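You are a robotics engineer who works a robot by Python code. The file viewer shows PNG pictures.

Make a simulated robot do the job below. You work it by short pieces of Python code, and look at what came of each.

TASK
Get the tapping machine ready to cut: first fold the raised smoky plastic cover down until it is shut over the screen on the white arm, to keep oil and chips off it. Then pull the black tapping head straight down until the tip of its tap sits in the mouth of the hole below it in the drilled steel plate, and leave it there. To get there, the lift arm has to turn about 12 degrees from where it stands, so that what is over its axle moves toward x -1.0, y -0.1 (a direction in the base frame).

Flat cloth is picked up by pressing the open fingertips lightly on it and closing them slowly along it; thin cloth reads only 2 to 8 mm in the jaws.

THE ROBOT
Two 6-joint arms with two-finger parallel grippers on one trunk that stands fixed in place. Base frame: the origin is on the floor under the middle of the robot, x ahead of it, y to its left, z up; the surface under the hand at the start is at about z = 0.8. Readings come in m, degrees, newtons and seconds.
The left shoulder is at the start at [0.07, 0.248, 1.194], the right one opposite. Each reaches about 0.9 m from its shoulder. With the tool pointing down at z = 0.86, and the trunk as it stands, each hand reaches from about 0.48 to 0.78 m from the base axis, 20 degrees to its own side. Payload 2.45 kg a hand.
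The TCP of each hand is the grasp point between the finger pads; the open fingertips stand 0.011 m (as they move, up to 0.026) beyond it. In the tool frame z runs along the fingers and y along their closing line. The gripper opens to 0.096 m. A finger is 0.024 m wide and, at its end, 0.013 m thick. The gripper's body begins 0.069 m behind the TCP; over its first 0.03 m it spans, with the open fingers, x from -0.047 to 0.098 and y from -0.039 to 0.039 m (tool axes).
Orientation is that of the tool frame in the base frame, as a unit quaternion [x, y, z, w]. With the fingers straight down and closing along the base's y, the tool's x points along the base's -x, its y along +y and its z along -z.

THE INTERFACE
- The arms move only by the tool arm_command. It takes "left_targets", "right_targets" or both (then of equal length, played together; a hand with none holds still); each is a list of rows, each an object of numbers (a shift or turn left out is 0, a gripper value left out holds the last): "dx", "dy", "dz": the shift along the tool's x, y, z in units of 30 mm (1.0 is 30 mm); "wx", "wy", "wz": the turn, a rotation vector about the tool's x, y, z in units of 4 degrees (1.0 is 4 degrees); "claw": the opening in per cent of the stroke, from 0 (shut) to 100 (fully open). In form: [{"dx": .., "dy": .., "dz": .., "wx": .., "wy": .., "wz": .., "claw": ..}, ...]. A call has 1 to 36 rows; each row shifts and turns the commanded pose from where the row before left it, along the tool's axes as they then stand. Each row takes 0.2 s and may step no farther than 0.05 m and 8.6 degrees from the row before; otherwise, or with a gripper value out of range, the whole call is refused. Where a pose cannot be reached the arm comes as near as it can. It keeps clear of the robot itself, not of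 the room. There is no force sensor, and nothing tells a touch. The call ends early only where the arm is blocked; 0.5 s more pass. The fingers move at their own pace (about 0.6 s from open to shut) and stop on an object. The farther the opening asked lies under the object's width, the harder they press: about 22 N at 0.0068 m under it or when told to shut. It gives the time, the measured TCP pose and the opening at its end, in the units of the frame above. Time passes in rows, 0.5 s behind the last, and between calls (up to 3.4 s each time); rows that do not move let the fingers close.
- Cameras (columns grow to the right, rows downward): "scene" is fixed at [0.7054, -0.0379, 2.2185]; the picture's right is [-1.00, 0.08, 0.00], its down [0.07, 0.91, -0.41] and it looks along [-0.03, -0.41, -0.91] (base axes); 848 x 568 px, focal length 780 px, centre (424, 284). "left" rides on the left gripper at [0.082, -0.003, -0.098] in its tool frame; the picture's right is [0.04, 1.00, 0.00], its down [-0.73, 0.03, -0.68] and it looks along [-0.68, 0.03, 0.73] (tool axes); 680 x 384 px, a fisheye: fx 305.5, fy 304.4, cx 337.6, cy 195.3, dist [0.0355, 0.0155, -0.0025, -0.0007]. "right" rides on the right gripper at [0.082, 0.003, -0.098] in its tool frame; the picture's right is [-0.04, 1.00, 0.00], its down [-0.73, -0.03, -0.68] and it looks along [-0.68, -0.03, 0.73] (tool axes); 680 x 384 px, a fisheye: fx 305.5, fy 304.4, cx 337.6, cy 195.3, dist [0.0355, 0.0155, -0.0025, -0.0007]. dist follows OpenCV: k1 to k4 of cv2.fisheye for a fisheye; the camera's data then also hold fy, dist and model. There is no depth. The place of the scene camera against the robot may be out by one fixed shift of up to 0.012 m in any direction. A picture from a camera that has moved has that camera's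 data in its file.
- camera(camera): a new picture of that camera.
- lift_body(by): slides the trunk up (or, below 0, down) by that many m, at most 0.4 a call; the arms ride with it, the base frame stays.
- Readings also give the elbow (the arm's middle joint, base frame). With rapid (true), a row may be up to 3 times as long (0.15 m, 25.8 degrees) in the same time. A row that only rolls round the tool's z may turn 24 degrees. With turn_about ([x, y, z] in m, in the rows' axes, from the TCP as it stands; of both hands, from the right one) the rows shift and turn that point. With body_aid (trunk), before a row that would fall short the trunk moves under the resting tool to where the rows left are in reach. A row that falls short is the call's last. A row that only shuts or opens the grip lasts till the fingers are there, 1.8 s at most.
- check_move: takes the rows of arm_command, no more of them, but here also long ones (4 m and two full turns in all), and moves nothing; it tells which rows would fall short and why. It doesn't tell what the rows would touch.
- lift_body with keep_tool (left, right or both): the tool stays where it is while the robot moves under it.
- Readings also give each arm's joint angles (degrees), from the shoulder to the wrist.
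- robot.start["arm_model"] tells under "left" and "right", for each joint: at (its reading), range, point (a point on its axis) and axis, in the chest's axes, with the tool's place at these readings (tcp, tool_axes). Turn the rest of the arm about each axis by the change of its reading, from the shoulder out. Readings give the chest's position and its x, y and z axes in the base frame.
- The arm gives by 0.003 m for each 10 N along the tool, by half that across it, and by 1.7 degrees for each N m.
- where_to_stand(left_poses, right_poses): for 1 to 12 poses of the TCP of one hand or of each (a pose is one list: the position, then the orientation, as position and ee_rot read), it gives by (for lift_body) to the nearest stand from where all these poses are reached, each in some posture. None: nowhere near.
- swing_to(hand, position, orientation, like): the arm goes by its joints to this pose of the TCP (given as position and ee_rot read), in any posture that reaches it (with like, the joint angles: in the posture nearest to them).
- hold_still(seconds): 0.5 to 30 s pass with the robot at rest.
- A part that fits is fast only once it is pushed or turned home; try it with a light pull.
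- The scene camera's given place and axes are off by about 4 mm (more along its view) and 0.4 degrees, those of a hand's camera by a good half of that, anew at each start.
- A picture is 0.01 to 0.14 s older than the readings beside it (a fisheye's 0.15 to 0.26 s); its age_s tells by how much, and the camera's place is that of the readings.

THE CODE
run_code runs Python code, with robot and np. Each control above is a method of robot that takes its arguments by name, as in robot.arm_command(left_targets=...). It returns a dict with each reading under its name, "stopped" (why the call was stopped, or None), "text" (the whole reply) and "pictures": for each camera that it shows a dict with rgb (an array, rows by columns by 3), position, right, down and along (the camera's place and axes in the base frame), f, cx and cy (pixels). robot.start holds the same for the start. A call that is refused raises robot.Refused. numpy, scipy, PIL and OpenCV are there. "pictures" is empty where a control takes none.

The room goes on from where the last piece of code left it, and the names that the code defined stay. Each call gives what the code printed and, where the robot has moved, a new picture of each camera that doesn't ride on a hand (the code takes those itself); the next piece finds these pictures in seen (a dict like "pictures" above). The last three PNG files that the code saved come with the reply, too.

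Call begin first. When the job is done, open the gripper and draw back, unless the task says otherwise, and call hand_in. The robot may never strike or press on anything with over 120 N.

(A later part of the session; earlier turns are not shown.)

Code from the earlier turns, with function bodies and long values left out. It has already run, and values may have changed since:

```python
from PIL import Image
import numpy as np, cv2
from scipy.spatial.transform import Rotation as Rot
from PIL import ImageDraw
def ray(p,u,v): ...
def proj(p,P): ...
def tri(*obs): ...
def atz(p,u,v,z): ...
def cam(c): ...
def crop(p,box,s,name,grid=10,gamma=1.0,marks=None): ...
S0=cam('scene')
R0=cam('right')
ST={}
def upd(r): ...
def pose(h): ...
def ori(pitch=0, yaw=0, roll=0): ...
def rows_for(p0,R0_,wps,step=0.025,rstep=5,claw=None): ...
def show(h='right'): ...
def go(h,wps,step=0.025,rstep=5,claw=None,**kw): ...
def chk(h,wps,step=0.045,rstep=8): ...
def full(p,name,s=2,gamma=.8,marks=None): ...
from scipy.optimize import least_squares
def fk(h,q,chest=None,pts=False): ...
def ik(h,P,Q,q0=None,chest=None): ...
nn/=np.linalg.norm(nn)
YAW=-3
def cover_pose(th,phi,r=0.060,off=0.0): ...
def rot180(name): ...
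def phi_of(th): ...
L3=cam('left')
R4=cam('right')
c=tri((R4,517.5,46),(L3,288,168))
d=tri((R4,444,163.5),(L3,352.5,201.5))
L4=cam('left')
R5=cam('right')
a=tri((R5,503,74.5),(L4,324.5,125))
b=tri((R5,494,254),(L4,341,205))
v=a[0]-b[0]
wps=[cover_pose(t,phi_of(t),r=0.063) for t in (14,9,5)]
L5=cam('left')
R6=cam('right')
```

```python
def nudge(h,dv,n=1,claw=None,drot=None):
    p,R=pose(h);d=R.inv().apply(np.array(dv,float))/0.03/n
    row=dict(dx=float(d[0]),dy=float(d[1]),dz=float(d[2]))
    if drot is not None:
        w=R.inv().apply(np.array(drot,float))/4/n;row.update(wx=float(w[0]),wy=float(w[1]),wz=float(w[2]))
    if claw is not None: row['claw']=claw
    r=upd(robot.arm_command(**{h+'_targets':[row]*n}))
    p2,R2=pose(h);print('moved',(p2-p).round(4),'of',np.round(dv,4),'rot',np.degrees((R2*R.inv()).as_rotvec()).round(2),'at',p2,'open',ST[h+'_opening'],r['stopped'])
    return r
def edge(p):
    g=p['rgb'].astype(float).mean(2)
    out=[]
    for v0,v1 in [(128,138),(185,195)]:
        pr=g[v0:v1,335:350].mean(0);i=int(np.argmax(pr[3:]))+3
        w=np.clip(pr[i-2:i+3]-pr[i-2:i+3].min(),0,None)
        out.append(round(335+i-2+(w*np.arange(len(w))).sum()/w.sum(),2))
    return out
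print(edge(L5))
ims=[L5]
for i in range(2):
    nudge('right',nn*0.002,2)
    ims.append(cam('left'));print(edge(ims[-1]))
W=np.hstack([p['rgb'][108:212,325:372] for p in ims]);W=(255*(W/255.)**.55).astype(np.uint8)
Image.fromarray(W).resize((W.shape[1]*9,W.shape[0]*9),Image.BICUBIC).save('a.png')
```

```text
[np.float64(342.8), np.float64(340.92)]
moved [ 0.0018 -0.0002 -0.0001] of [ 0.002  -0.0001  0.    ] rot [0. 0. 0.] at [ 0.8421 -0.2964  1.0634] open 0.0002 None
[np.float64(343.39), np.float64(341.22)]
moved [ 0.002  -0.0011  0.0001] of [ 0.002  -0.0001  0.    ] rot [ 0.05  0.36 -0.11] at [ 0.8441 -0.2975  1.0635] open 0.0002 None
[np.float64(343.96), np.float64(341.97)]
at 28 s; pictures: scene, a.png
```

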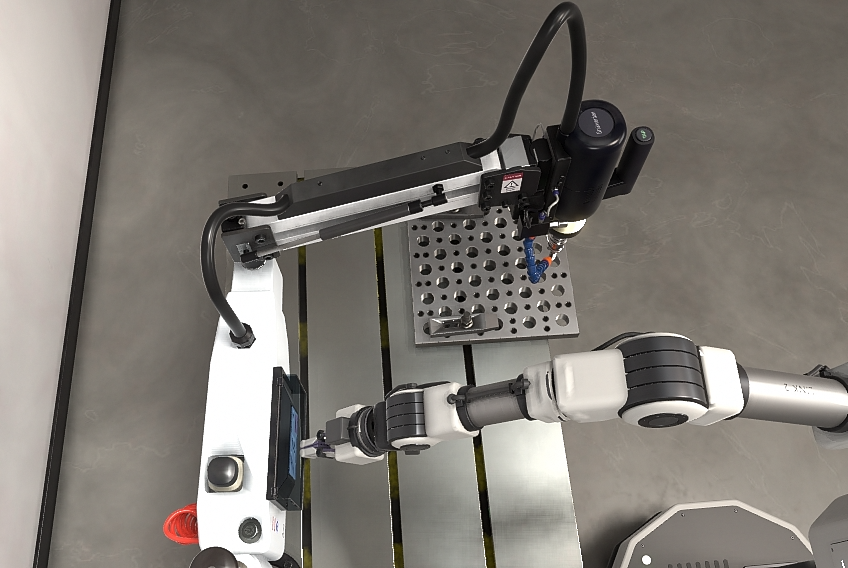

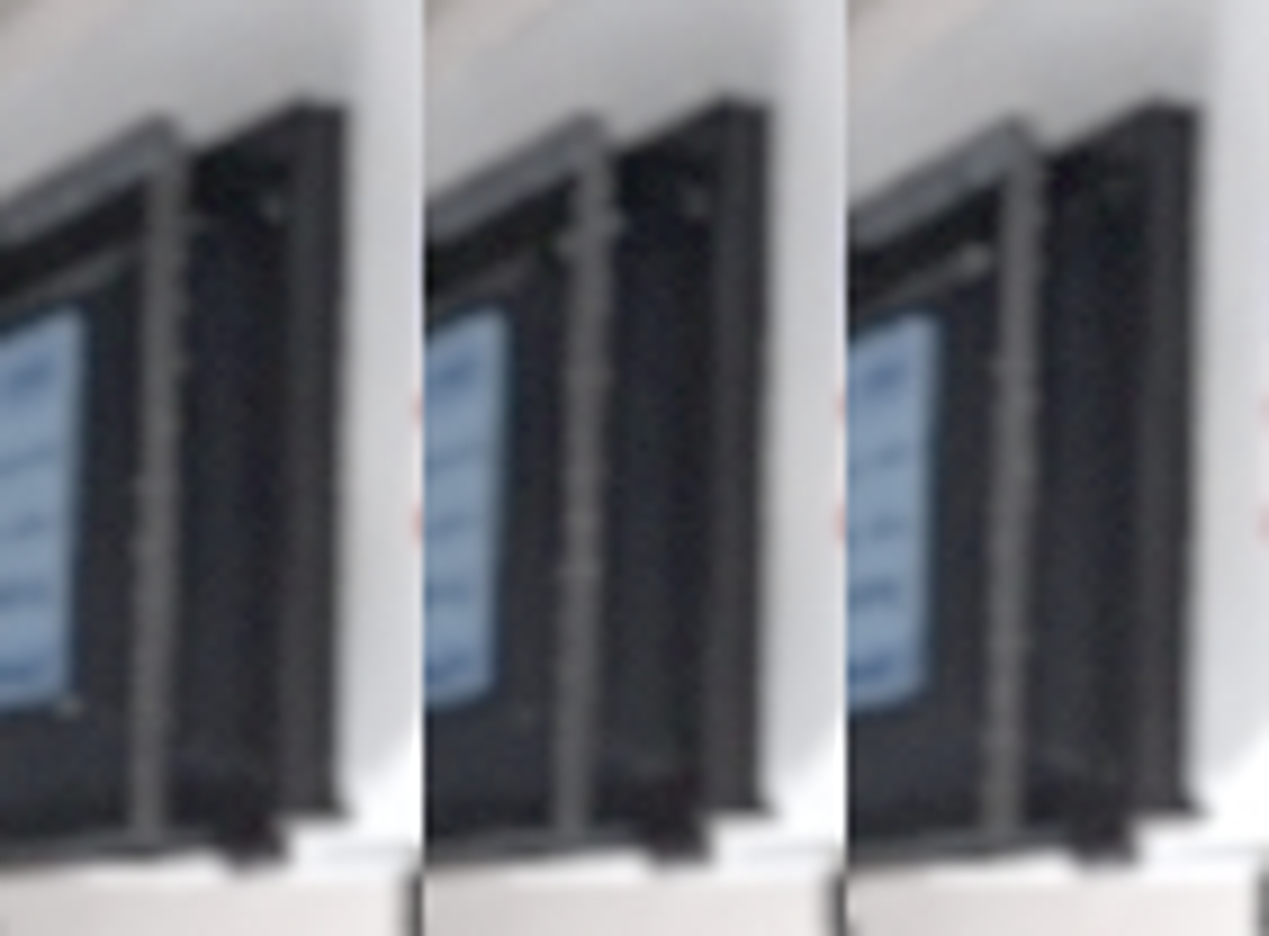

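```python
nudge('right',-nn*0.03,4)
go('right',[([0.74,-0.29,1.08],ori(30,YAW))],claw=100)
S1=cam('scene');L6=cam('left');R7=cam('right')
a=S0['rgb'].astype(float).mean(2);b=S1['rgb'].astype(float).mean(2)
Image.fromarray(np.dstack([a,b,b]).astype(np.uint8)).resize((1696,1136),Image.BICUBIC).save('a.png')
full(R7,'b.png');crop(L6,(20,30,400,310),4,'c.png',gamma=.7,grid=20)
```

```text
moved [-0.0283  0.0019 -0.0008] of [-0.03    0.0015 -0.    ] rot [-0.06 -0.51  0.11] at [ 0.8158 -0.2956  1.0627] open 0.0002 None
right [ 0.7411 -0.2898  1.0807] z [ 0.5   -0.026 -0.866] x [-0.864  0.049 -0.501] open 0.0956 q [133.1, 4.4, 0.0, 80.6, -6.8, -22.1, 4.9] elbow [0.3665, -0.276, 1.4286] chest [0.0064, -0.0001, 1.1929] stopped None
 err [0.0011 0.0002 0.0007] [ 0.14 -0.05 -0.17]
at 31 s; pictures: scene, a.png, b.png, c.png
```

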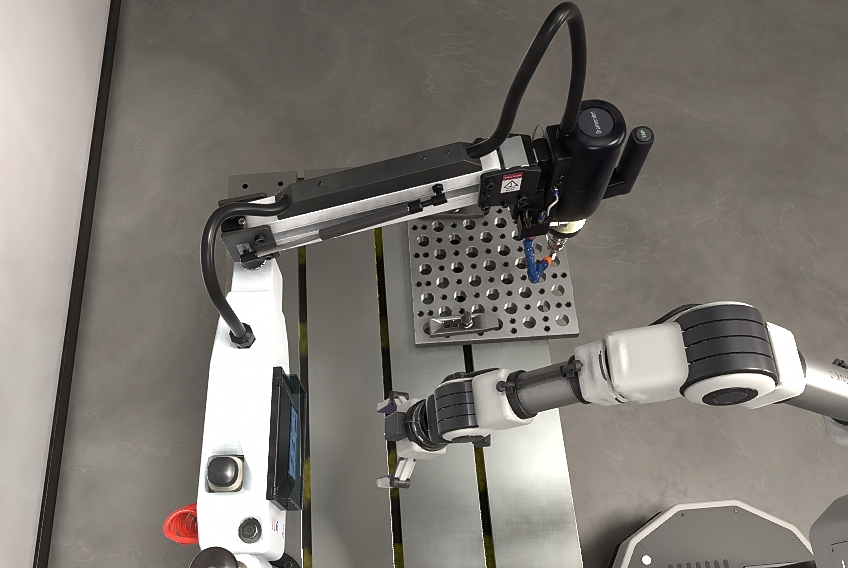

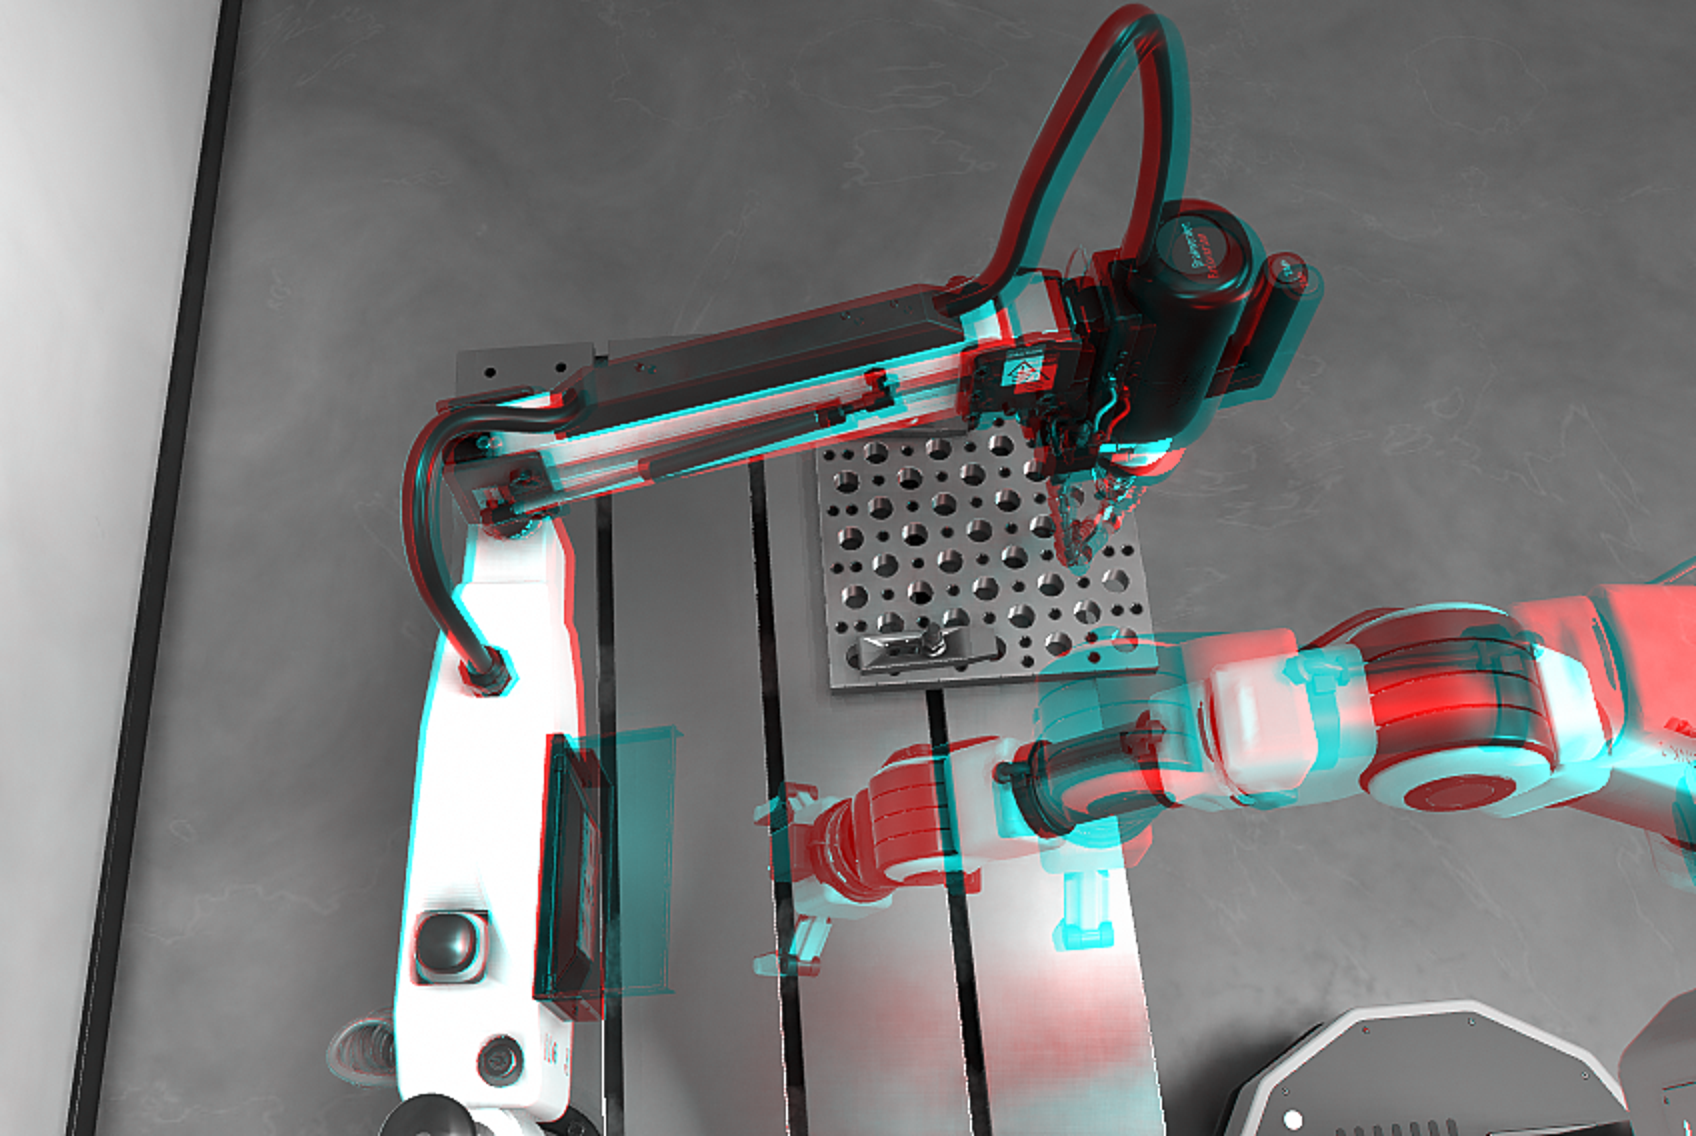

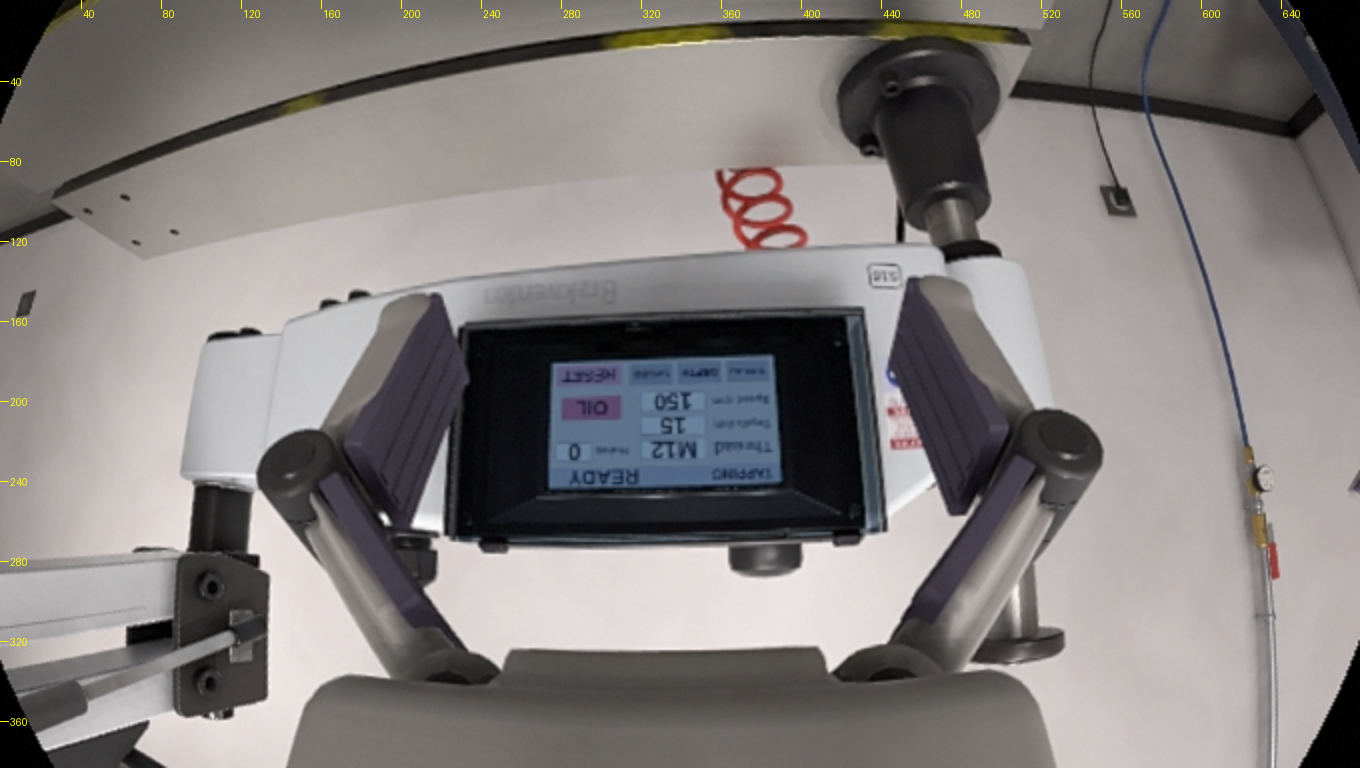

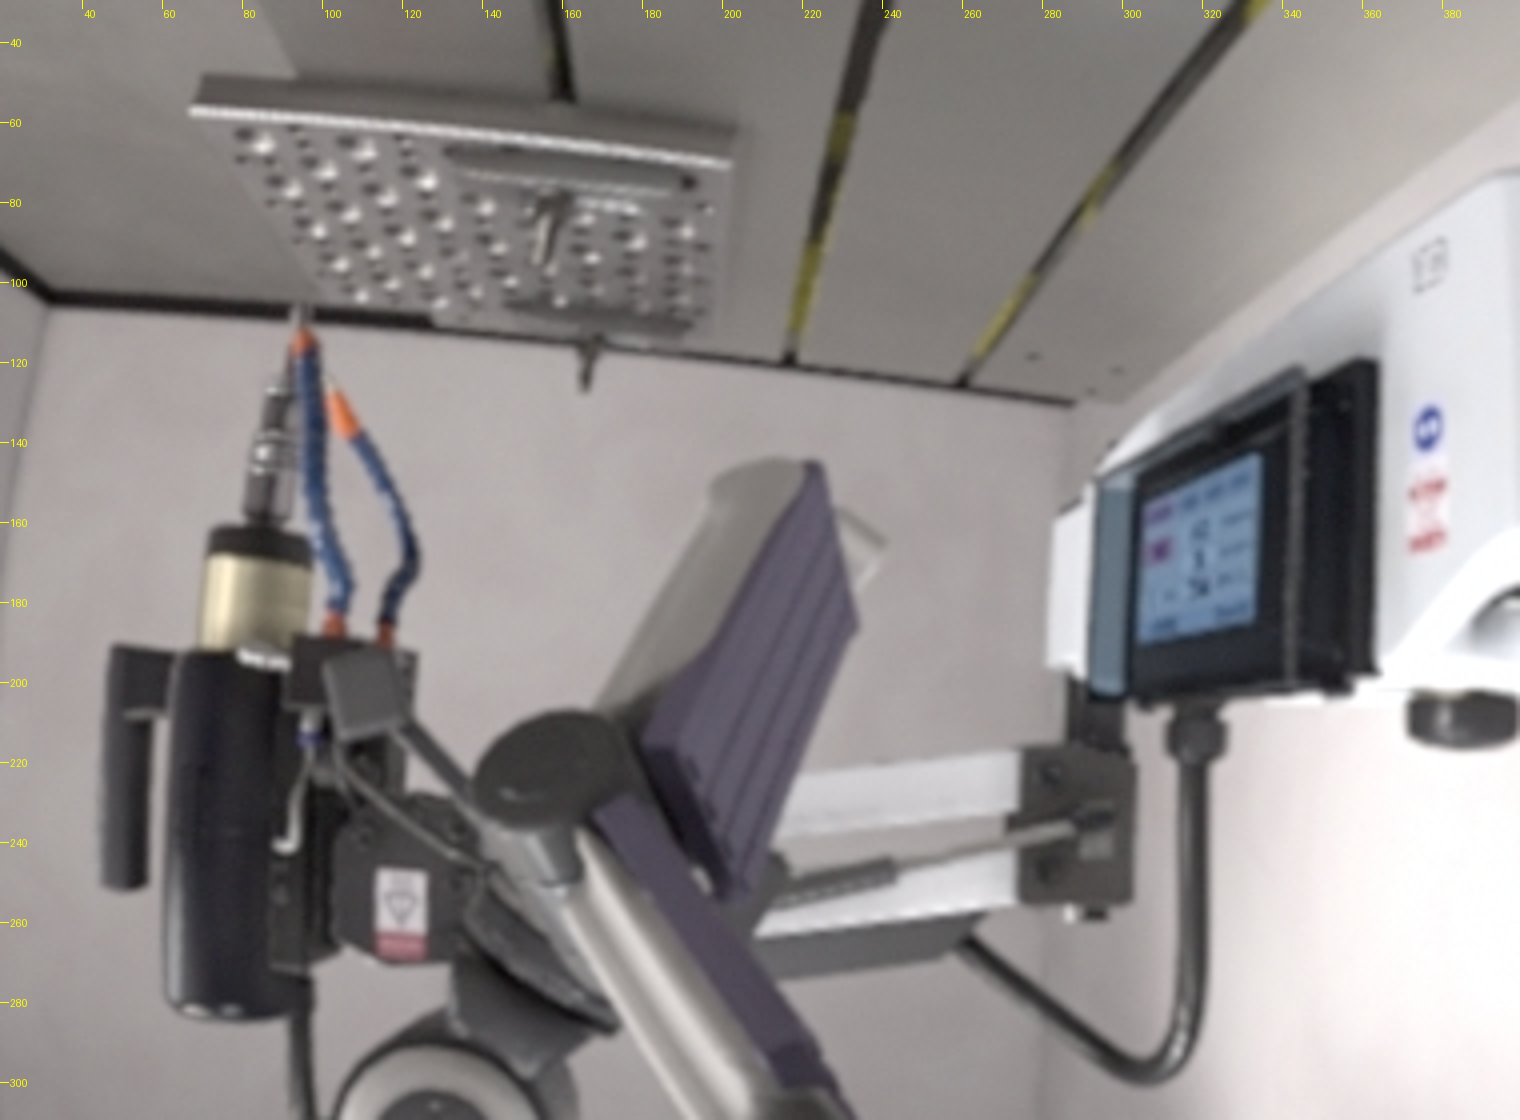

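```python
def shifted(p,d):
    q=dict(p);q['position']=np.array(p['position'])+np.array(d);return q
S0c=shifted(S0,[0.005,0.011,-0.002]);S1c=shifted(S1,[0.005,0.011,-0.002])
print('handle top',tri((S1c,644,134),(L6,50,252)))
print('motor top',tri((S1c,596,121.5),(L6,76,284)))
print('plate corner -x',tri((S1c,579,333),(L6,67,57)))
print('plate corner +x',tri((S1c,414.5,343),(L6,202.5,70.5),(R0,205,77)))
print('pivot top',tri((S1c,259,240),(L6,282,246),(R7,104.5,341)))
print('pivot bot',tri((L6,282,223),(R7,105,293)))
print('nozzle',tri((S1c,550,259),(L6,95,114)))
for P,o in [([0.58,-0.40,1.0],ori(20,-70)),([0.52,-0.45,0.95],ori(25,-80)),([0.42,-0.48,0.92],ori(25,-80)),([0.33,-0.55,0.92],ori(25,-50)),([0.28,-0.62,0.92],ori(25,-20))]:
    print(P,ik('right',np.array(P),o,q0=[120,30,0,100,30,-40,0]))
```

```text
handle top (array([ 0.3311, -0.6838,  1.2517]), [0.0016, 0.0016])
motor top (array([ 0.4158, -0.6623,  1.3189]), [0.0032, 0.0032])
plate corner -x (array([ 0.3753, -0.5323,  0.8267]), [0.0011, 0.0011])
plate corner +x (array([ 0.6851, -0.5378,  0.8222]), [0.0026, 0.0028, 0.0049])
pivot top (array([ 0.9073, -0.5807,  1.1984]), [0.0031, 0.0015, 0.0025])
pivot bot (array([ 0.9047, -0.5826,  1.143 ]), [0.0011, 0.0011])
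nozzle (array([ 0.4274, -0.6508,  0.914 ]), [0.002, 0.002])
[0.58, -0.4, 1.0] (array([135.3,  14.1,   0. , 100. , -52.2, -35.1, 103. ]), 0.0)
[0.52, -0.45, 0.95] (array([132.9,  22.5,   0. , 109.2, -80.1, -37.6, 134.5]), 0.0)
[0.42, -0.48, 0.92] (array([ 137.1,   41.6,    0. ,  125.6, -108.7,  -49.4,  151.6]), 0.0)
[0.33, -0.55, 0.92] (array([ 158.6,   90. ,    0. ,  133.6, -129.3,  -96. ,  101.6]), 0.3413)
[0.28, -0.62, 0.92] (array([ 157.6,   90. ,    0. ,  120.8, -121.4, -102. ,   62.5]), 0.8702)
at 31 s; pictures: none, as the robot has not moved
```

```python
def trace(h,wps,n=3,chest=None,q=None,start=None):
    p,R=pose(h) if start is None else start
    for P,Q in wps:
        P=np.array(P,float);rv=(R.inv()*Q).as_rotvec()
        for i in range(1,n+1):
            pp=p+(P-p)*i/n;RR=R*Rot.from_rotvec(rv*i/n)
            q,e=ik(h,pp,RR,q,chest);pts=fk(h,q,chest,True)[2]
            print(pp.round(3),q,e,'el',pts[3].round(2),'wr',pts[5].round(2),'cam',(pp+RR.apply([.082,0,-.098])).round(2))
        p,R=P,Q
    return q
wp=[([0.66,-0.34,1.05],ori(15,-20)),([0.58,-0.42,1.0],ori(15,-70)),([0.54,-0.50,0.93],ori(22,-95)),([0.45,-0.50,0.90],ori(22,-85))]
trace('right',wp);chk('right',wp)
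```

```text
[ 0.714 -0.307  1.07 ] [133.5   6.    0.   81.9 -11.4 -26.7  12.7] 0.0 el [ 0.36 -0.29  1.43] wr [ 0.63 -0.3   1.26] cam [ 0.6  -0.29  1.12]
[ 0.687 -0.323  1.06 ] [134.4   7.8   0.   84.2 -15.1 -30.7  19.7] 0.0 el [ 0.36 -0.3   1.43] wr [ 0.62 -0.31  1.25] cam [ 0.58 -0.3   1.12]
[ 0.66 -0.34  1.05] [135.    9.9   0.   86.2 -17.9 -34.8  25.6] 0.0 el [ 0.36 -0.31  1.43] wr [ 0.61 -0.32  1.25] cam [ 0.56 -0.3   1.12]
[ 0.633 -0.367  1.033] [135.7  12.5   0.   91.1 -29.2 -33.6  49.9] 0.0 el [ 0.35 -0.33  1.43] wr [ 0.59 -0.34  1.23] cam [ 0.55 -0.3   1.11]
[ 0.607 -0.393  1.017] [135.8  15.5   0.   94.6 -38.9 -34.6  72.7] 0.0 el [ 0.35 -0.35  1.43] wr [ 0.57 -0.35  1.22] cam [ 0.54 -0.31  1.09]
[ 0.58 -0.42  1.  ] [135.4  19.2   0.   96.8 -46.2 -37.2  92.8] 0.0 el [ 0.34 -0.37  1.42] wr [ 0.56 -0.37  1.2 ] cam [ 0.54 -0.32  1.07]
[ 0.567 -0.447  0.977] [133.1  22.1   0.   97.2 -54.3 -38.1 105.9] 0.0 el [ 0.35 -0.39  1.41] wr [ 0.56 -0.39  1.17] cam [ 0.55 -0.34  1.05]
[ 0.553 -0.473  0.953] [130.4  24.9   0.   96.7 -60.7 -39.8 117.3] 0.0 el [ 0.35 -0.41  1.39] wr [ 0.55 -0.4   1.15] cam [ 0.55 -0.36  1.02]
[ 0.54 -0.5   0.93] [127.3  27.5   0.   95.3 -65.1 -41.6 126.9] 0.0 el [ 0.36 -0.42  1.37] wr [ 0.55 -0.42  1.12] cam [ 0.55 -0.39  0.99]
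[ 0.51 -0.5   0.92] [129.3  31.1   0.  102.6 -76.3 -40.3 133.5] 0.0 el [ 0.34 -0.44  1.37] wr [ 0.51 -0.42  1.11] cam [ 0.51 -0.39  0.98]
[ 0.48 -0.5   0.91] [131.   35.3   0.  109.3 -87.9 -40.8 139.9] 0.0 el [ 0.32 -0.47  1.37] wr [ 0.48 -0.42  1.1 ] cam [ 0.48 -0.39  0.97]
[ 0.45 -0.5   0.9 ] [132.5  40.4   0.  115.5 -99.1 -43.1 145.1] 0.0 el [ 0.3  -0.49  1.36] wr [ 0.44 -0.42  1.09] cam [ 0.44 -0.39  0.96]
17 every row is in reach
at 31 s; pictures: scene
```

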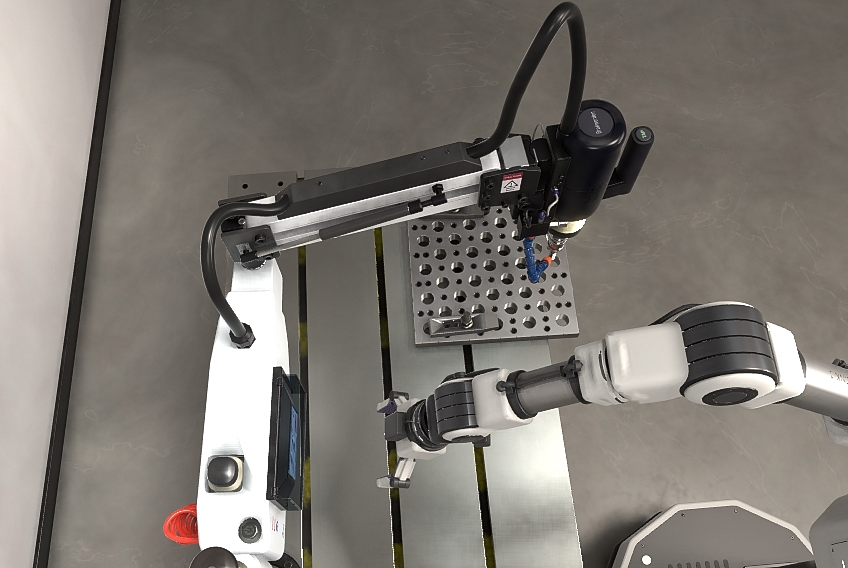

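```python
V=[]
go('right',[([0.66,-0.34,1.05],ori(15,-20)),([0.58,-0.42,1.0],ori(18,-70)),([0.56,-0.46,1.0],ori(20,-100))],rstep=6)
robot.hold_still(seconds=.5);V.append(cam('right'))
go('right',[([0.53,-0.49,0.93],ori(22,-105))])
robot.hold_still(seconds=.5);V.append(cam('right'))
go('right',[([0.44,-0.49,0.90],ori(18,-85))])
robot.hold_still(seconds=.5);V.append(cam('right'))
for p,n in zip(V,'abc'): full(p,n+'.png')
```

```text
right [ 0.5588 -0.4607  1.0014] z [-0.062 -0.34  -0.938] x [ 0.165  0.924 -0.345] open 0.0956 q [134.3, 21.4, 0.0, 94.1, -50.0, -48.2, 122.0] elbow [0.3418, -0.3858, 1.416] chest [0.0044, -0.0013, 1.1947] stopped None
 err [-0.0012 -0.0007  0.0014] [-0.18  0.12 -0.15]
right [ 0.5312 -0.4877  0.9296] z [-0.103 -0.359 -0.928] x [ 0.238  0.897 -0.373] open 0.0956 q [127.3, 25.8, 0.0, 96.0, -60.1, -44.0, 134.1] elbow [0.3571, -0.411, 1.3775] chest [0.0046, -0.0018, 1.1947] stopped None
 err [ 0.0012  0.0023 -0.0004] [ 0.18  0.36 -0.05]
right [ 0.4387 -0.489   0.8978] z [ 0.035 -0.31  -0.95 ] x [-0.087  0.946 -0.312] open 0.0956 q [134.5, 43.2, 0.0, 118.4, -99.7, -42.3, 144.8] elbow [0.2881, -0.5063, 1.3651] chest [0.0042, -0.0017, 1.1941] stopped None
 err [-0.0013  0.001  -0.0022] [-0.15 -0.38  0.39]
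at 40 s; pictures: scene, a.png, b.png, c.png
```

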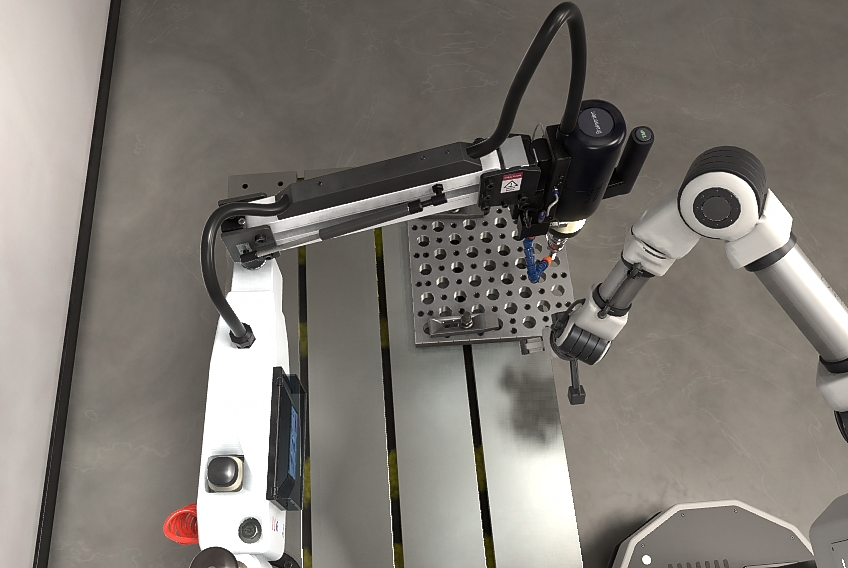

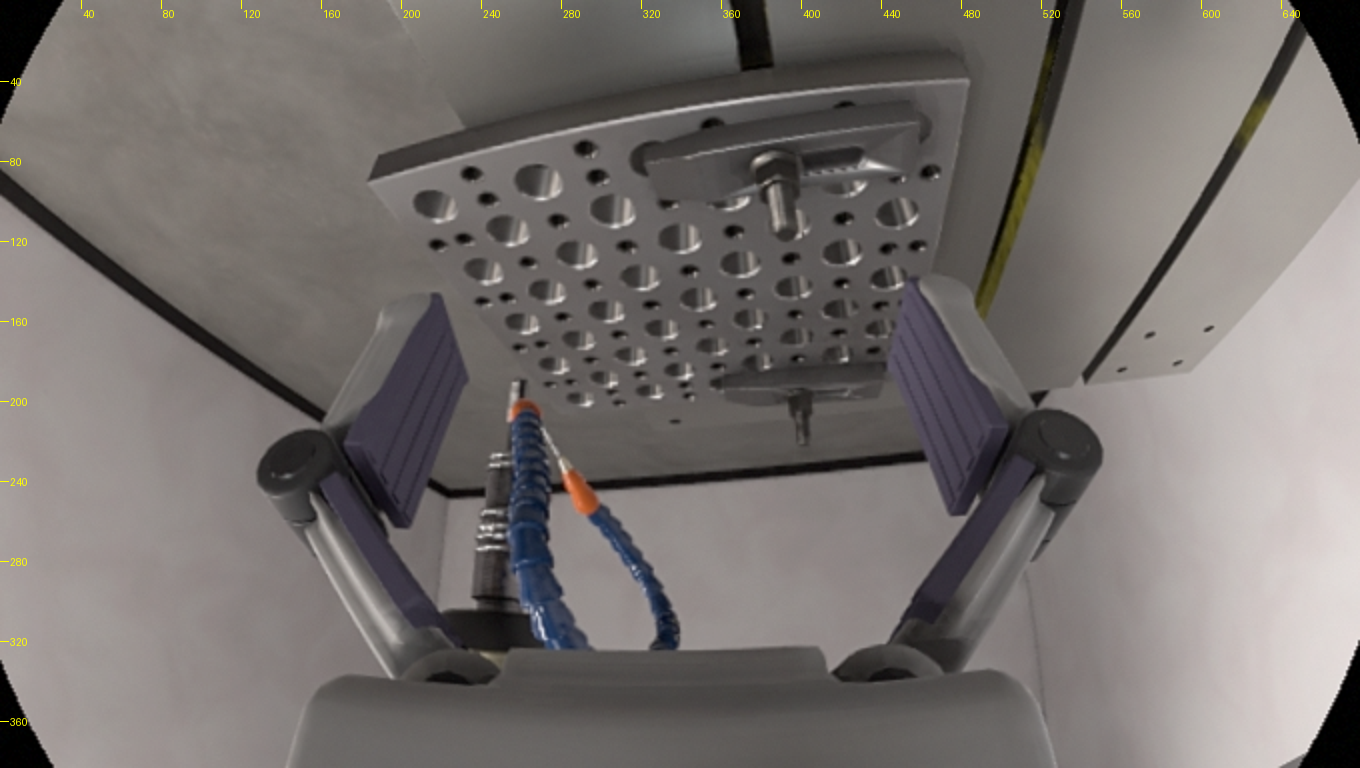

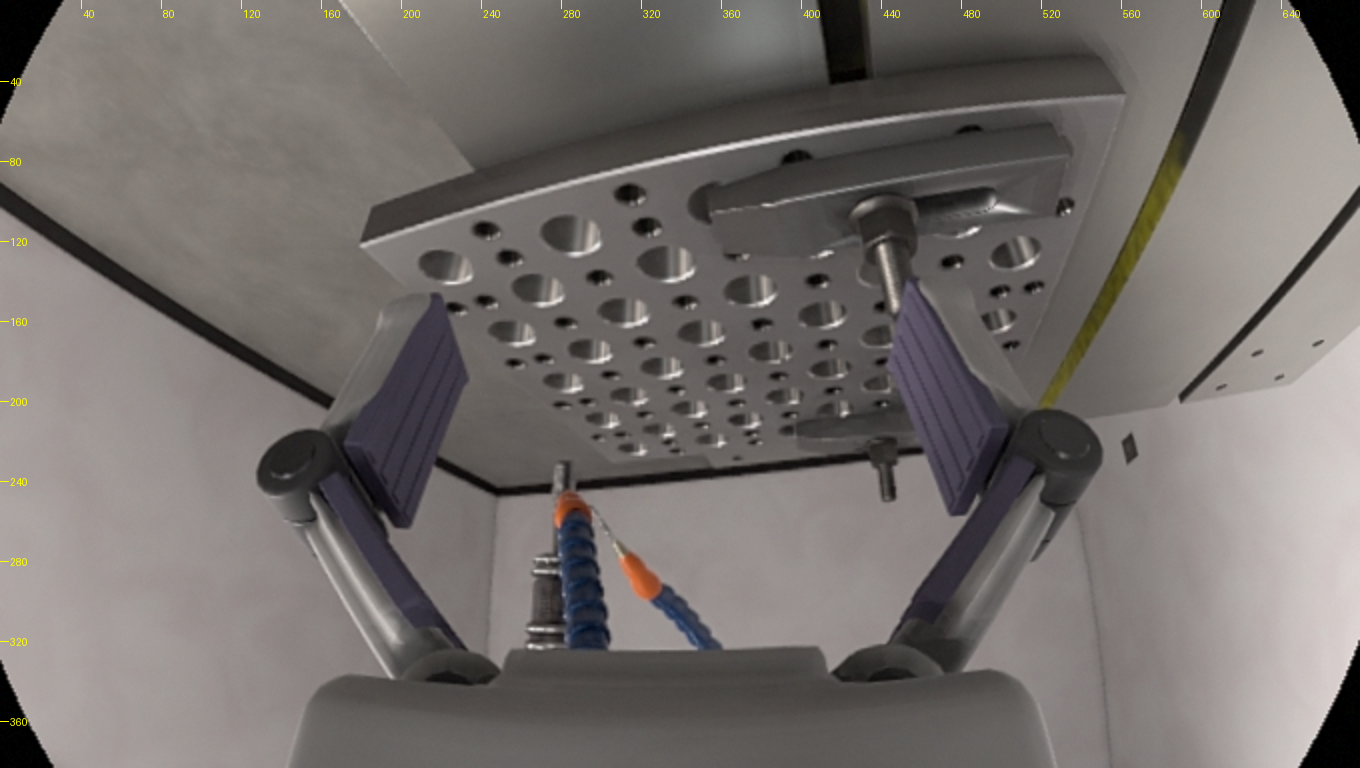

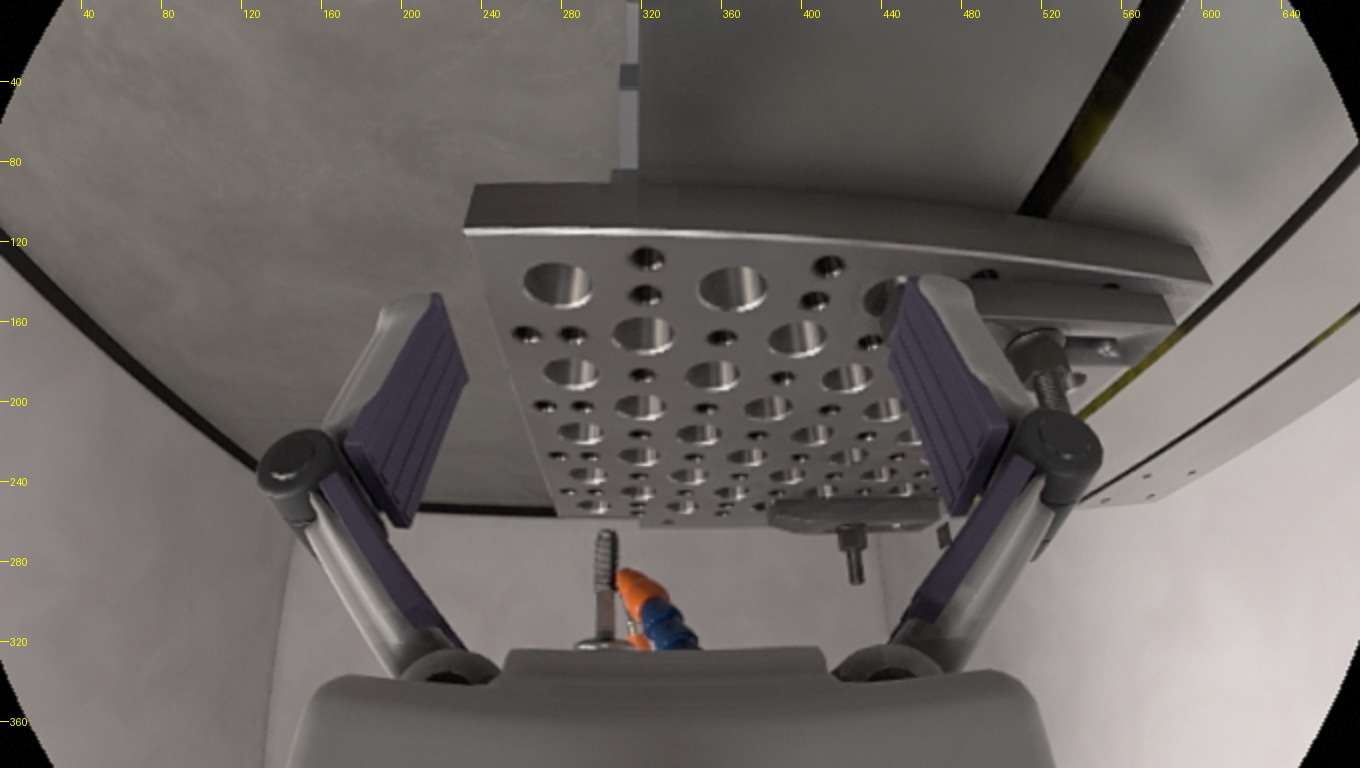

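```python
obs={ # (i,j): pixel
 2:{(0,0):(279,142.5),(2,0):(366.5,144.3),(1,1):(321.5,167.5),(3,1):(398.5,169.5),(0,2):(285.5,187),(2,2):(356.5,187.5),(4,2):(424,189),(1,3):(320,203.5),(0,4):(290.5,216.5),(1,5):(319.5,228.5),(0,6):(294,238),(0,8):(296.5,253.5),(2,8):(340,253.5)},
 1:{(0,0):(223,133.5),(2,0):(285.5,117.5),(1,1):(269,144.5),(3,1):(333,131.5),(0,2):(256,166),(2,2):(311.5,156),(4,2):(375,145),(1,3):(295,175),(0,4):(281.5,191),(1,5):(315,198),(0,6):(301,210),(0,8):(316.5,224),(8,2):(507.5,126),(5,3):(411,157)},
 0:{(0,0):(217.5,103),(2,0):(269.5,91),(1,1):(254,115),(3,1):(306.5,105.5),(0,2):(241.5,135.5),(2,2):(288.5,127),(4,2):(340,118.5),(1,3):(273.5,146),(0,4):(261,161.5),(1,5):(290.5,169.5),(0,6):(277,182.5),(0,8):(290,199.5),(8,2):(448.5,106),(5,3):(370,132),(8,4):(444,139)}}
for k in obs[1]:
    o=[(V[v],obs[v][k][0]-.25,obs[v][k][1]-.25) for v in obs if k in obs[v]]
    if len(o)>1: print(k,tri(*o))
print('tip',tri((V[0],259,190),(V[1],281,230.5),(V[2],303,265)))
def plate(pp,i,j):
    c,s=np.cos(pp[3]),np.sin(pp[3]);a=i*pp[4];b=-j*pp[4]
    return np.array([pp[0]+c*a-s*b,pp[1]+s*a+c*b,pp[2]])
def f(pp):
    return np.concatenate([proj(V[v],plate(pp,*k))-np.array(u)+.25 for v in obs for k,u in obs[v].items()])
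s=least_squares(f,[.4,-.56,.82,0,.03]);PP=s.x;print(PP,np.sqrt(np.mean(s.fun**2)))
```

```text
(0, 0) (array([ 0.3991, -0.5549,  0.8234]), [0.0002, 0.0005, 0.0005])
(2, 0) (array([ 0.4638, -0.5558,  0.8231]), [0.0004, 0.0004, 0.0004])
(1, 1) (array([ 0.4308, -0.5875,  0.8228]), [0.0007, 0.0006, 0.0007])
(3, 1) (array([ 0.4955, -0.5882,  0.8228]), [0.0007, 0.0005, 0.0005])
(0, 2) (array([ 0.3982, -0.6182,  0.8235]), [0.0007, 0.0006, 0.0006])
(2, 2) (array([ 0.4629, -0.6188,  0.8233]), [0.0004, 0.0004, 0.0006])
(4, 2) (array([ 0.5276, -0.6185,  0.8237]), [0.0008, 0.0007, 0.001])
(1, 3) (array([ 0.4296, -0.6516,  0.8227]), [0.0007, 0.0007, 0.0006])
(0, 4) (array([ 0.3976, -0.6815,  0.8236]), [0.0006, 0.0007, 0.0008])
(1, 5) (array([ 0.4296, -0.7164,  0.8221]), [0.0013, 0.0005, 0.0016])
(0, 6) (array([ 0.3967, -0.745 ,  0.824 ]), [0.0009, 0.0008, 0.001])
(0, 8) (array([ 0.3953, -0.8101,  0.823 ]), [0.0013, 0.001, 0.001])
(8, 2) (array([ 0.6533, -0.611 ,  0.8299]), [0.0004, 0.0004])
(5, 3) (array([ 0.5596, -0.6448,  0.8275]), [0.0006, 0.0006])
tip (array([ 0.4145, -0.6566,  0.8857]), [0.0006, 0.0006, 0.0004])
[ 0.39915168 -0.55423181  0.82305823 -0.01235014  0.03222212] 0.6679082138600859
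at 40 s; pictures: none, as the robot has not moved
```

```python
def projN(p,P):
    d=np.asarray(P)-np.array(p['position'])
    x,y,z=d@p['right'],d@p['down'],d@p['along']
    if p.get('model')=='fisheye':
        r=np.hypot(x,y)+1e-12; t=np.arctan2(r,z); k=p['dist']
        td=t*(1+k[0]*t**2+k[1]*t**4+k[2]*t**6+k[3]*t**8)
        return np.stack([p['cx']+p['f']*td*x/r,p['cy']+p['fy']*td*y/r],-1)
    return np.stack([p['cx']+p['f']*x/z,p['cy']+p['f']*y/z],-1)
def rect(p,x0,x1,y0,y1,res=0.0004,z=None,gamma=.8):
    # picture right = -x, down = +y
    X,Y=np.meshgrid(np.arange(x1,x0,-res),np.arange(y0,y1,res))
    uv=projN(p,np.dstack([X,Y,np.full_like(X,PP[2] if z is None else z)])).astype(np.float32)
    a=cv2.remap(p['rgb'],uv[...,0],uv[...,1],cv2.INTER_CUBIC)
    return (255*(a/255.)**gamma).astype(np.uint8)
Image.fromarray(np.hstack([rect(p,.36,.54,-.80,-.52) for p in (V[0],V[2],S1c)])).save('a.png')
# head shift in the scene picture
def track(a,b,box):
    A=cv2.cvtColor(a['rgb'],cv2.COLOR_RGB2GRAY).astype(np.float32);B=cv2.cvtColor(b['rgb'],cv2.COLOR_RGB2GRAY).astype(np.float32)
    m=25;T=A[box[1]:box[3],box[0]:box[2]];I=B[box[1]-m:box[3]+m,box[0]-m:box[2]+m]
    T=cv2.resize(T,None,fx=8,fy=8,interpolation=cv2.INTER_CUBIC);I=cv2.resize(I,None,fx=8,fy=8,interpolation=cv2.INTER_CUBIC)
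    r=cv2.matchTemplate(I,T,cv2.TM_CCOEFF_NORMED);_,mx,_,l=cv2.minMaxLoc(r)
    return np.array(l)/8-m,round(mx,3)
for n,box,z in [('motor top',(588,113,620,141),1.319),('handle top',(640,130,662,152),1.252),('label',(505,176,530,198),1.24),('nozzle',(530,262,556,286),0.93),('pivot',(252,228,280,252),1.2)]:
    d,mx=track(S0,S1,box);c=np.array([(box[0]+box[2])/2,(box[1]+box[3])/2])
    print(n,d,mx,(atz(S1c,*(c+d),z)-atz(S1c,*c,z)).round(4))
crop(V[2],(270,230,360,330),9,'b.png',gamma=.8)
crop(S1,(470,110,580,240),8,'c.png',gamma=.5)
```

```text
motor top [-8.125 -5.   ] 0.818 [ 0.0098 -0.0092  0.    ]
handle top [-8. -6.] 0.988 [ 0.0097 -0.0115 -0.    ]
label [-6.75 -4.  ] 0.966 [ 0.009  -0.0075  0.    ]
nozzle [-5.125 -4.5  ] 0.527 [ 0.008  -0.0098  0.    ]
pivot [-5.5   -0.125] 0.93 [ 0.0081 -0.0008  0.    ]
at 40 s; pictures: a.png, b.png, c.png
```

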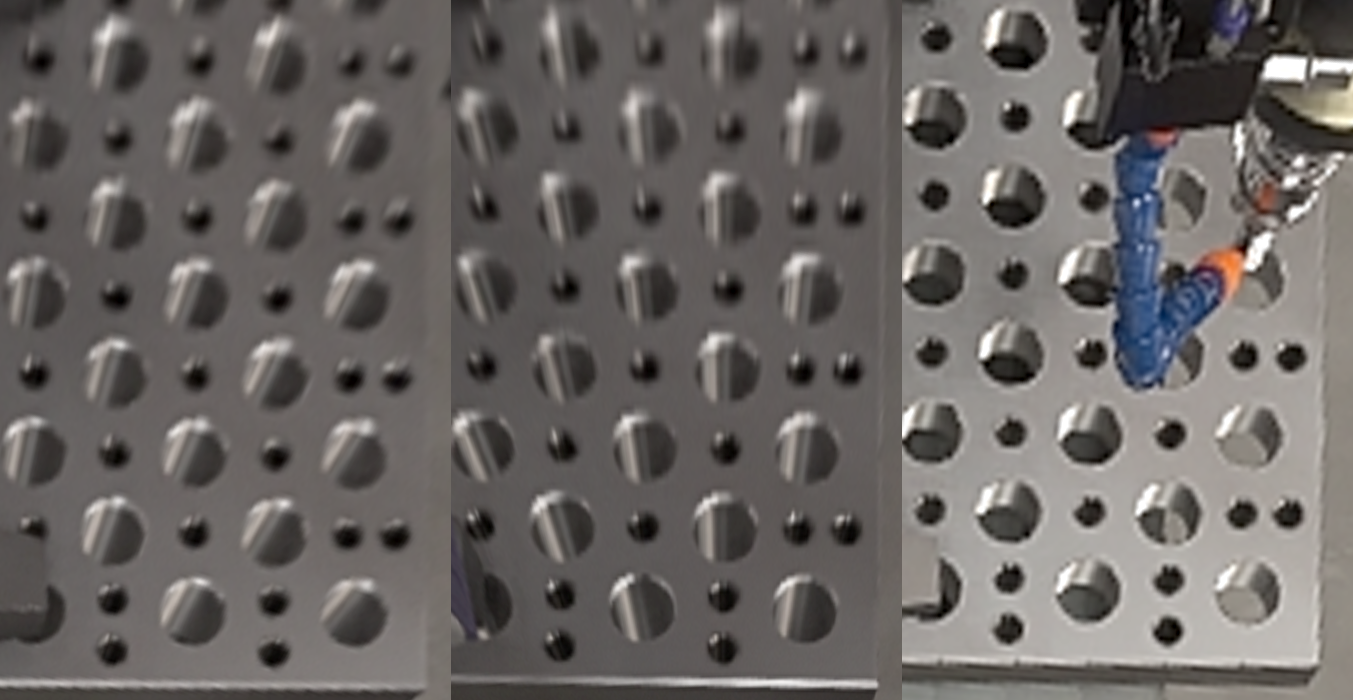

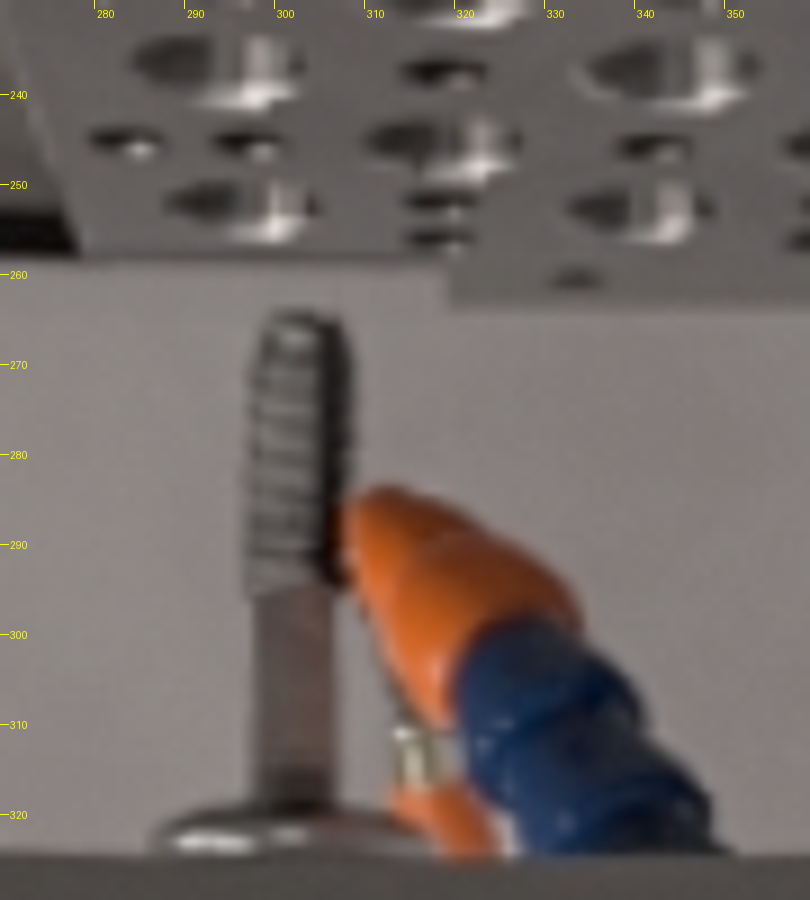

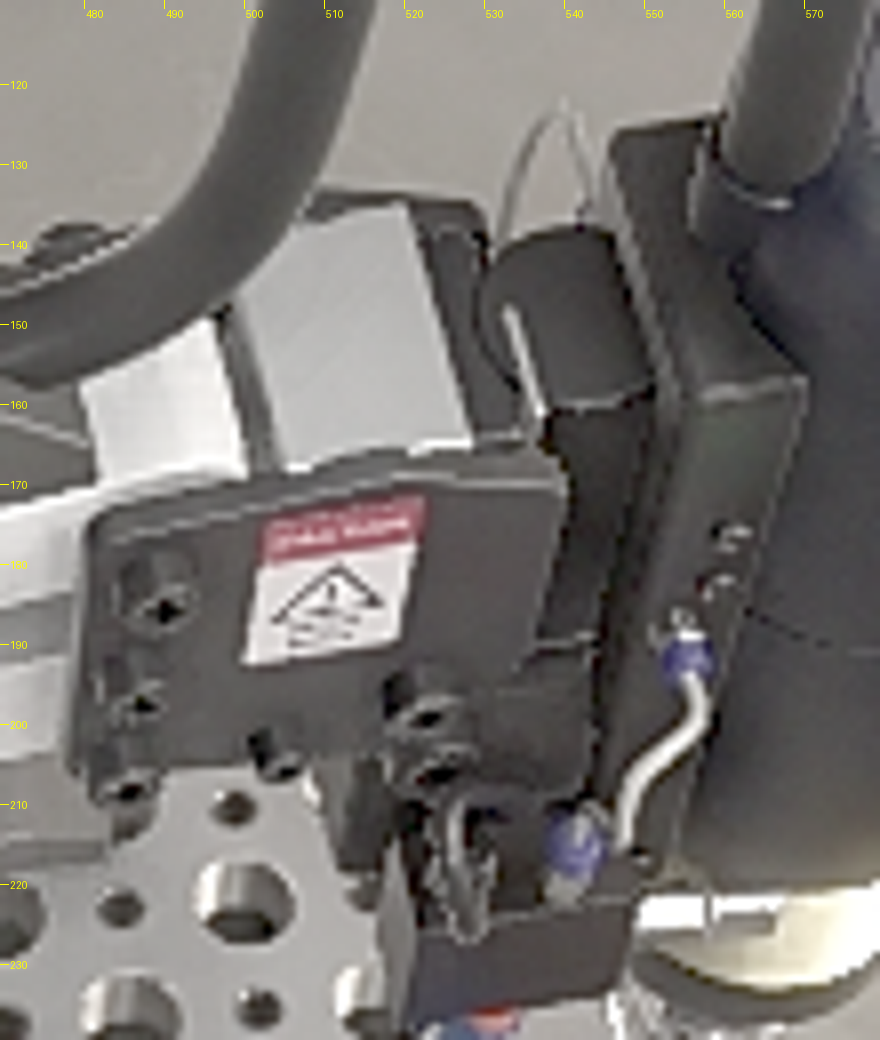

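```python
from scipy.optimize import minimize
from scipy.ndimage import map_coordinates, gaussian_filter
PP=np.array([0.3992,-0.5545,0.823,-0.0125,0.0320])
HOLES=[(i,j,0.0125 if (i+j)%2==0 else 0.006) for i in range(9) for j in range(9)]
def adj(p,x):
    q=dict(p);Rm=Rot.from_rotvec(x[3:6]);q['position']=np.array(p['position'])+x[:3]
    for k in('right','down','along'): q[k]=Rm.apply(np.array(p[k]))
    return q
def adjc(p,x,c):
    q=dict(p);Rm=Rot.from_rotvec(x[3:6]);q['position']=c+Rm.apply(np.array(p['position'])-c)+x[:3]
    for k in('right','down','along'): q[k]=Rm.apply(np.array(p[k]))
    return q
ang=np.linspace(0,2*np.pi,40,endpoint=False);CIR=np.stack([np.cos(ang),np.sin(ang),0*ang],1)
def register(p,holes,rl=0.0125,rs=0.006,verbose=True):
    g=np.log(p['rgb'].astype(float).mean(2)+15)
    C=np.array([plate(PP,i,j) for i,j in holes]);r=np.array([rl if (round(i)+round(j))%2==0 and i==round(i) and j==round(j) else rs for i,j in holes])
    P=(C[:,None]+r[:,None,None]*CIR[None]);c0=C.mean(0)
    sc=np.array([.001,.001,.001,.004,.004,.004])
    x=np.zeros(6)
    for sg in (1.3,0.7):
        gs=gaussian_filter(g,sg)
        def cost(x):
            q=adjc(p,x*sc,c0);uv=projN(q,P);t=np.roll(uv,-1,1)-np.roll(uv,1,1);L=np.linalg.norm(t,axis=2,keepdims=True);n=t[...,::-1]*[1,-1]/L
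            a=map_coordinates(gs,[(uv+.6*n)[...,1],(uv+.6*n)[...,0]],order=1,mode='nearest');b=map_coordinates(gs,[(uv-.6*n)[...,1],(uv-.6*n)[...,0]],order=1,mode='nearest')
            return -np.sum(np.sqrt(np.abs(a-b)+.003)*L[...,0])/L.sum()+2e-5*np.sum(x**2)
        s=minimize(cost,x,method='Powell',options=dict(xtol=1e-2,ftol=1e-6));x=s.x
    if verbose: print('reg',(x*sc*[1e3,1e3,1e3,57.3,57.3,57.3]).round(2),round(s.fun,4))
    return adjc(p,x*sc,c0)
def overlay(p,box,s,name,holes=None,extra=None,gamma=.8,grid=10):
    crop(p,box,s,name,gamma=gamma,grid=grid);im=Image.open(name);d=ImageDraw.Draw(im)
    for i,j,r in HOLES:
        if holes is not None and (i,j) not in holes: continue
        for u,v in projN(p,plate(PP,i,j)+r*CIR[::2]):
            X=(u-box[0]+.5)*s;Y=(v-box[1]+.5)*s;d.ellipse([X-1,Y-1,X+1,Y+1],fill=(0,255,0))
    if extra is not None:
        for u,v in projN(p,np.array(extra)):
            X=(u-box[0]+.5)*s;Y=(v-box[1]+.5)*s;d.ellipse([X-1,Y-1,X+1,Y+1],fill=(255,0,0))
    im.save(name)
hs=[(i,j) for i in range(5) for j in range(8) if not (i>=4 and j<2)]
VR=[register(p,hs) for p in V]
hsS=[(i,j) for i in range(9) for j in range(8) if (j in(2,3,4,5,6,7) and i>=3) or (j<3 and i<4)]
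SR=register(shifted(S1c,[0,0.008,0]),hsS)
overlay(VR[0],(200,70,400,240),6,'a.png');overlay(VR[2],(240,110,460,290),6,'b.png');overlay(SR,(400,200,590,350),6,'c.png')
```

```text
reg [ 1.57  1.62  3.62 -0.47 -0.53  0.21] -0.4619
reg [-0.22 -0.01  0.85 -0.3  -0.15  0.29] -0.4501
reg [-0.1  -1.   -0.29 -0.46  0.11 -0.04] -0.444
reg [-1.01  3.35 10.19 -1.33 -0.74  0.27] -0.6521
at 40 s; pictures: a.png, b.png, c.png
```

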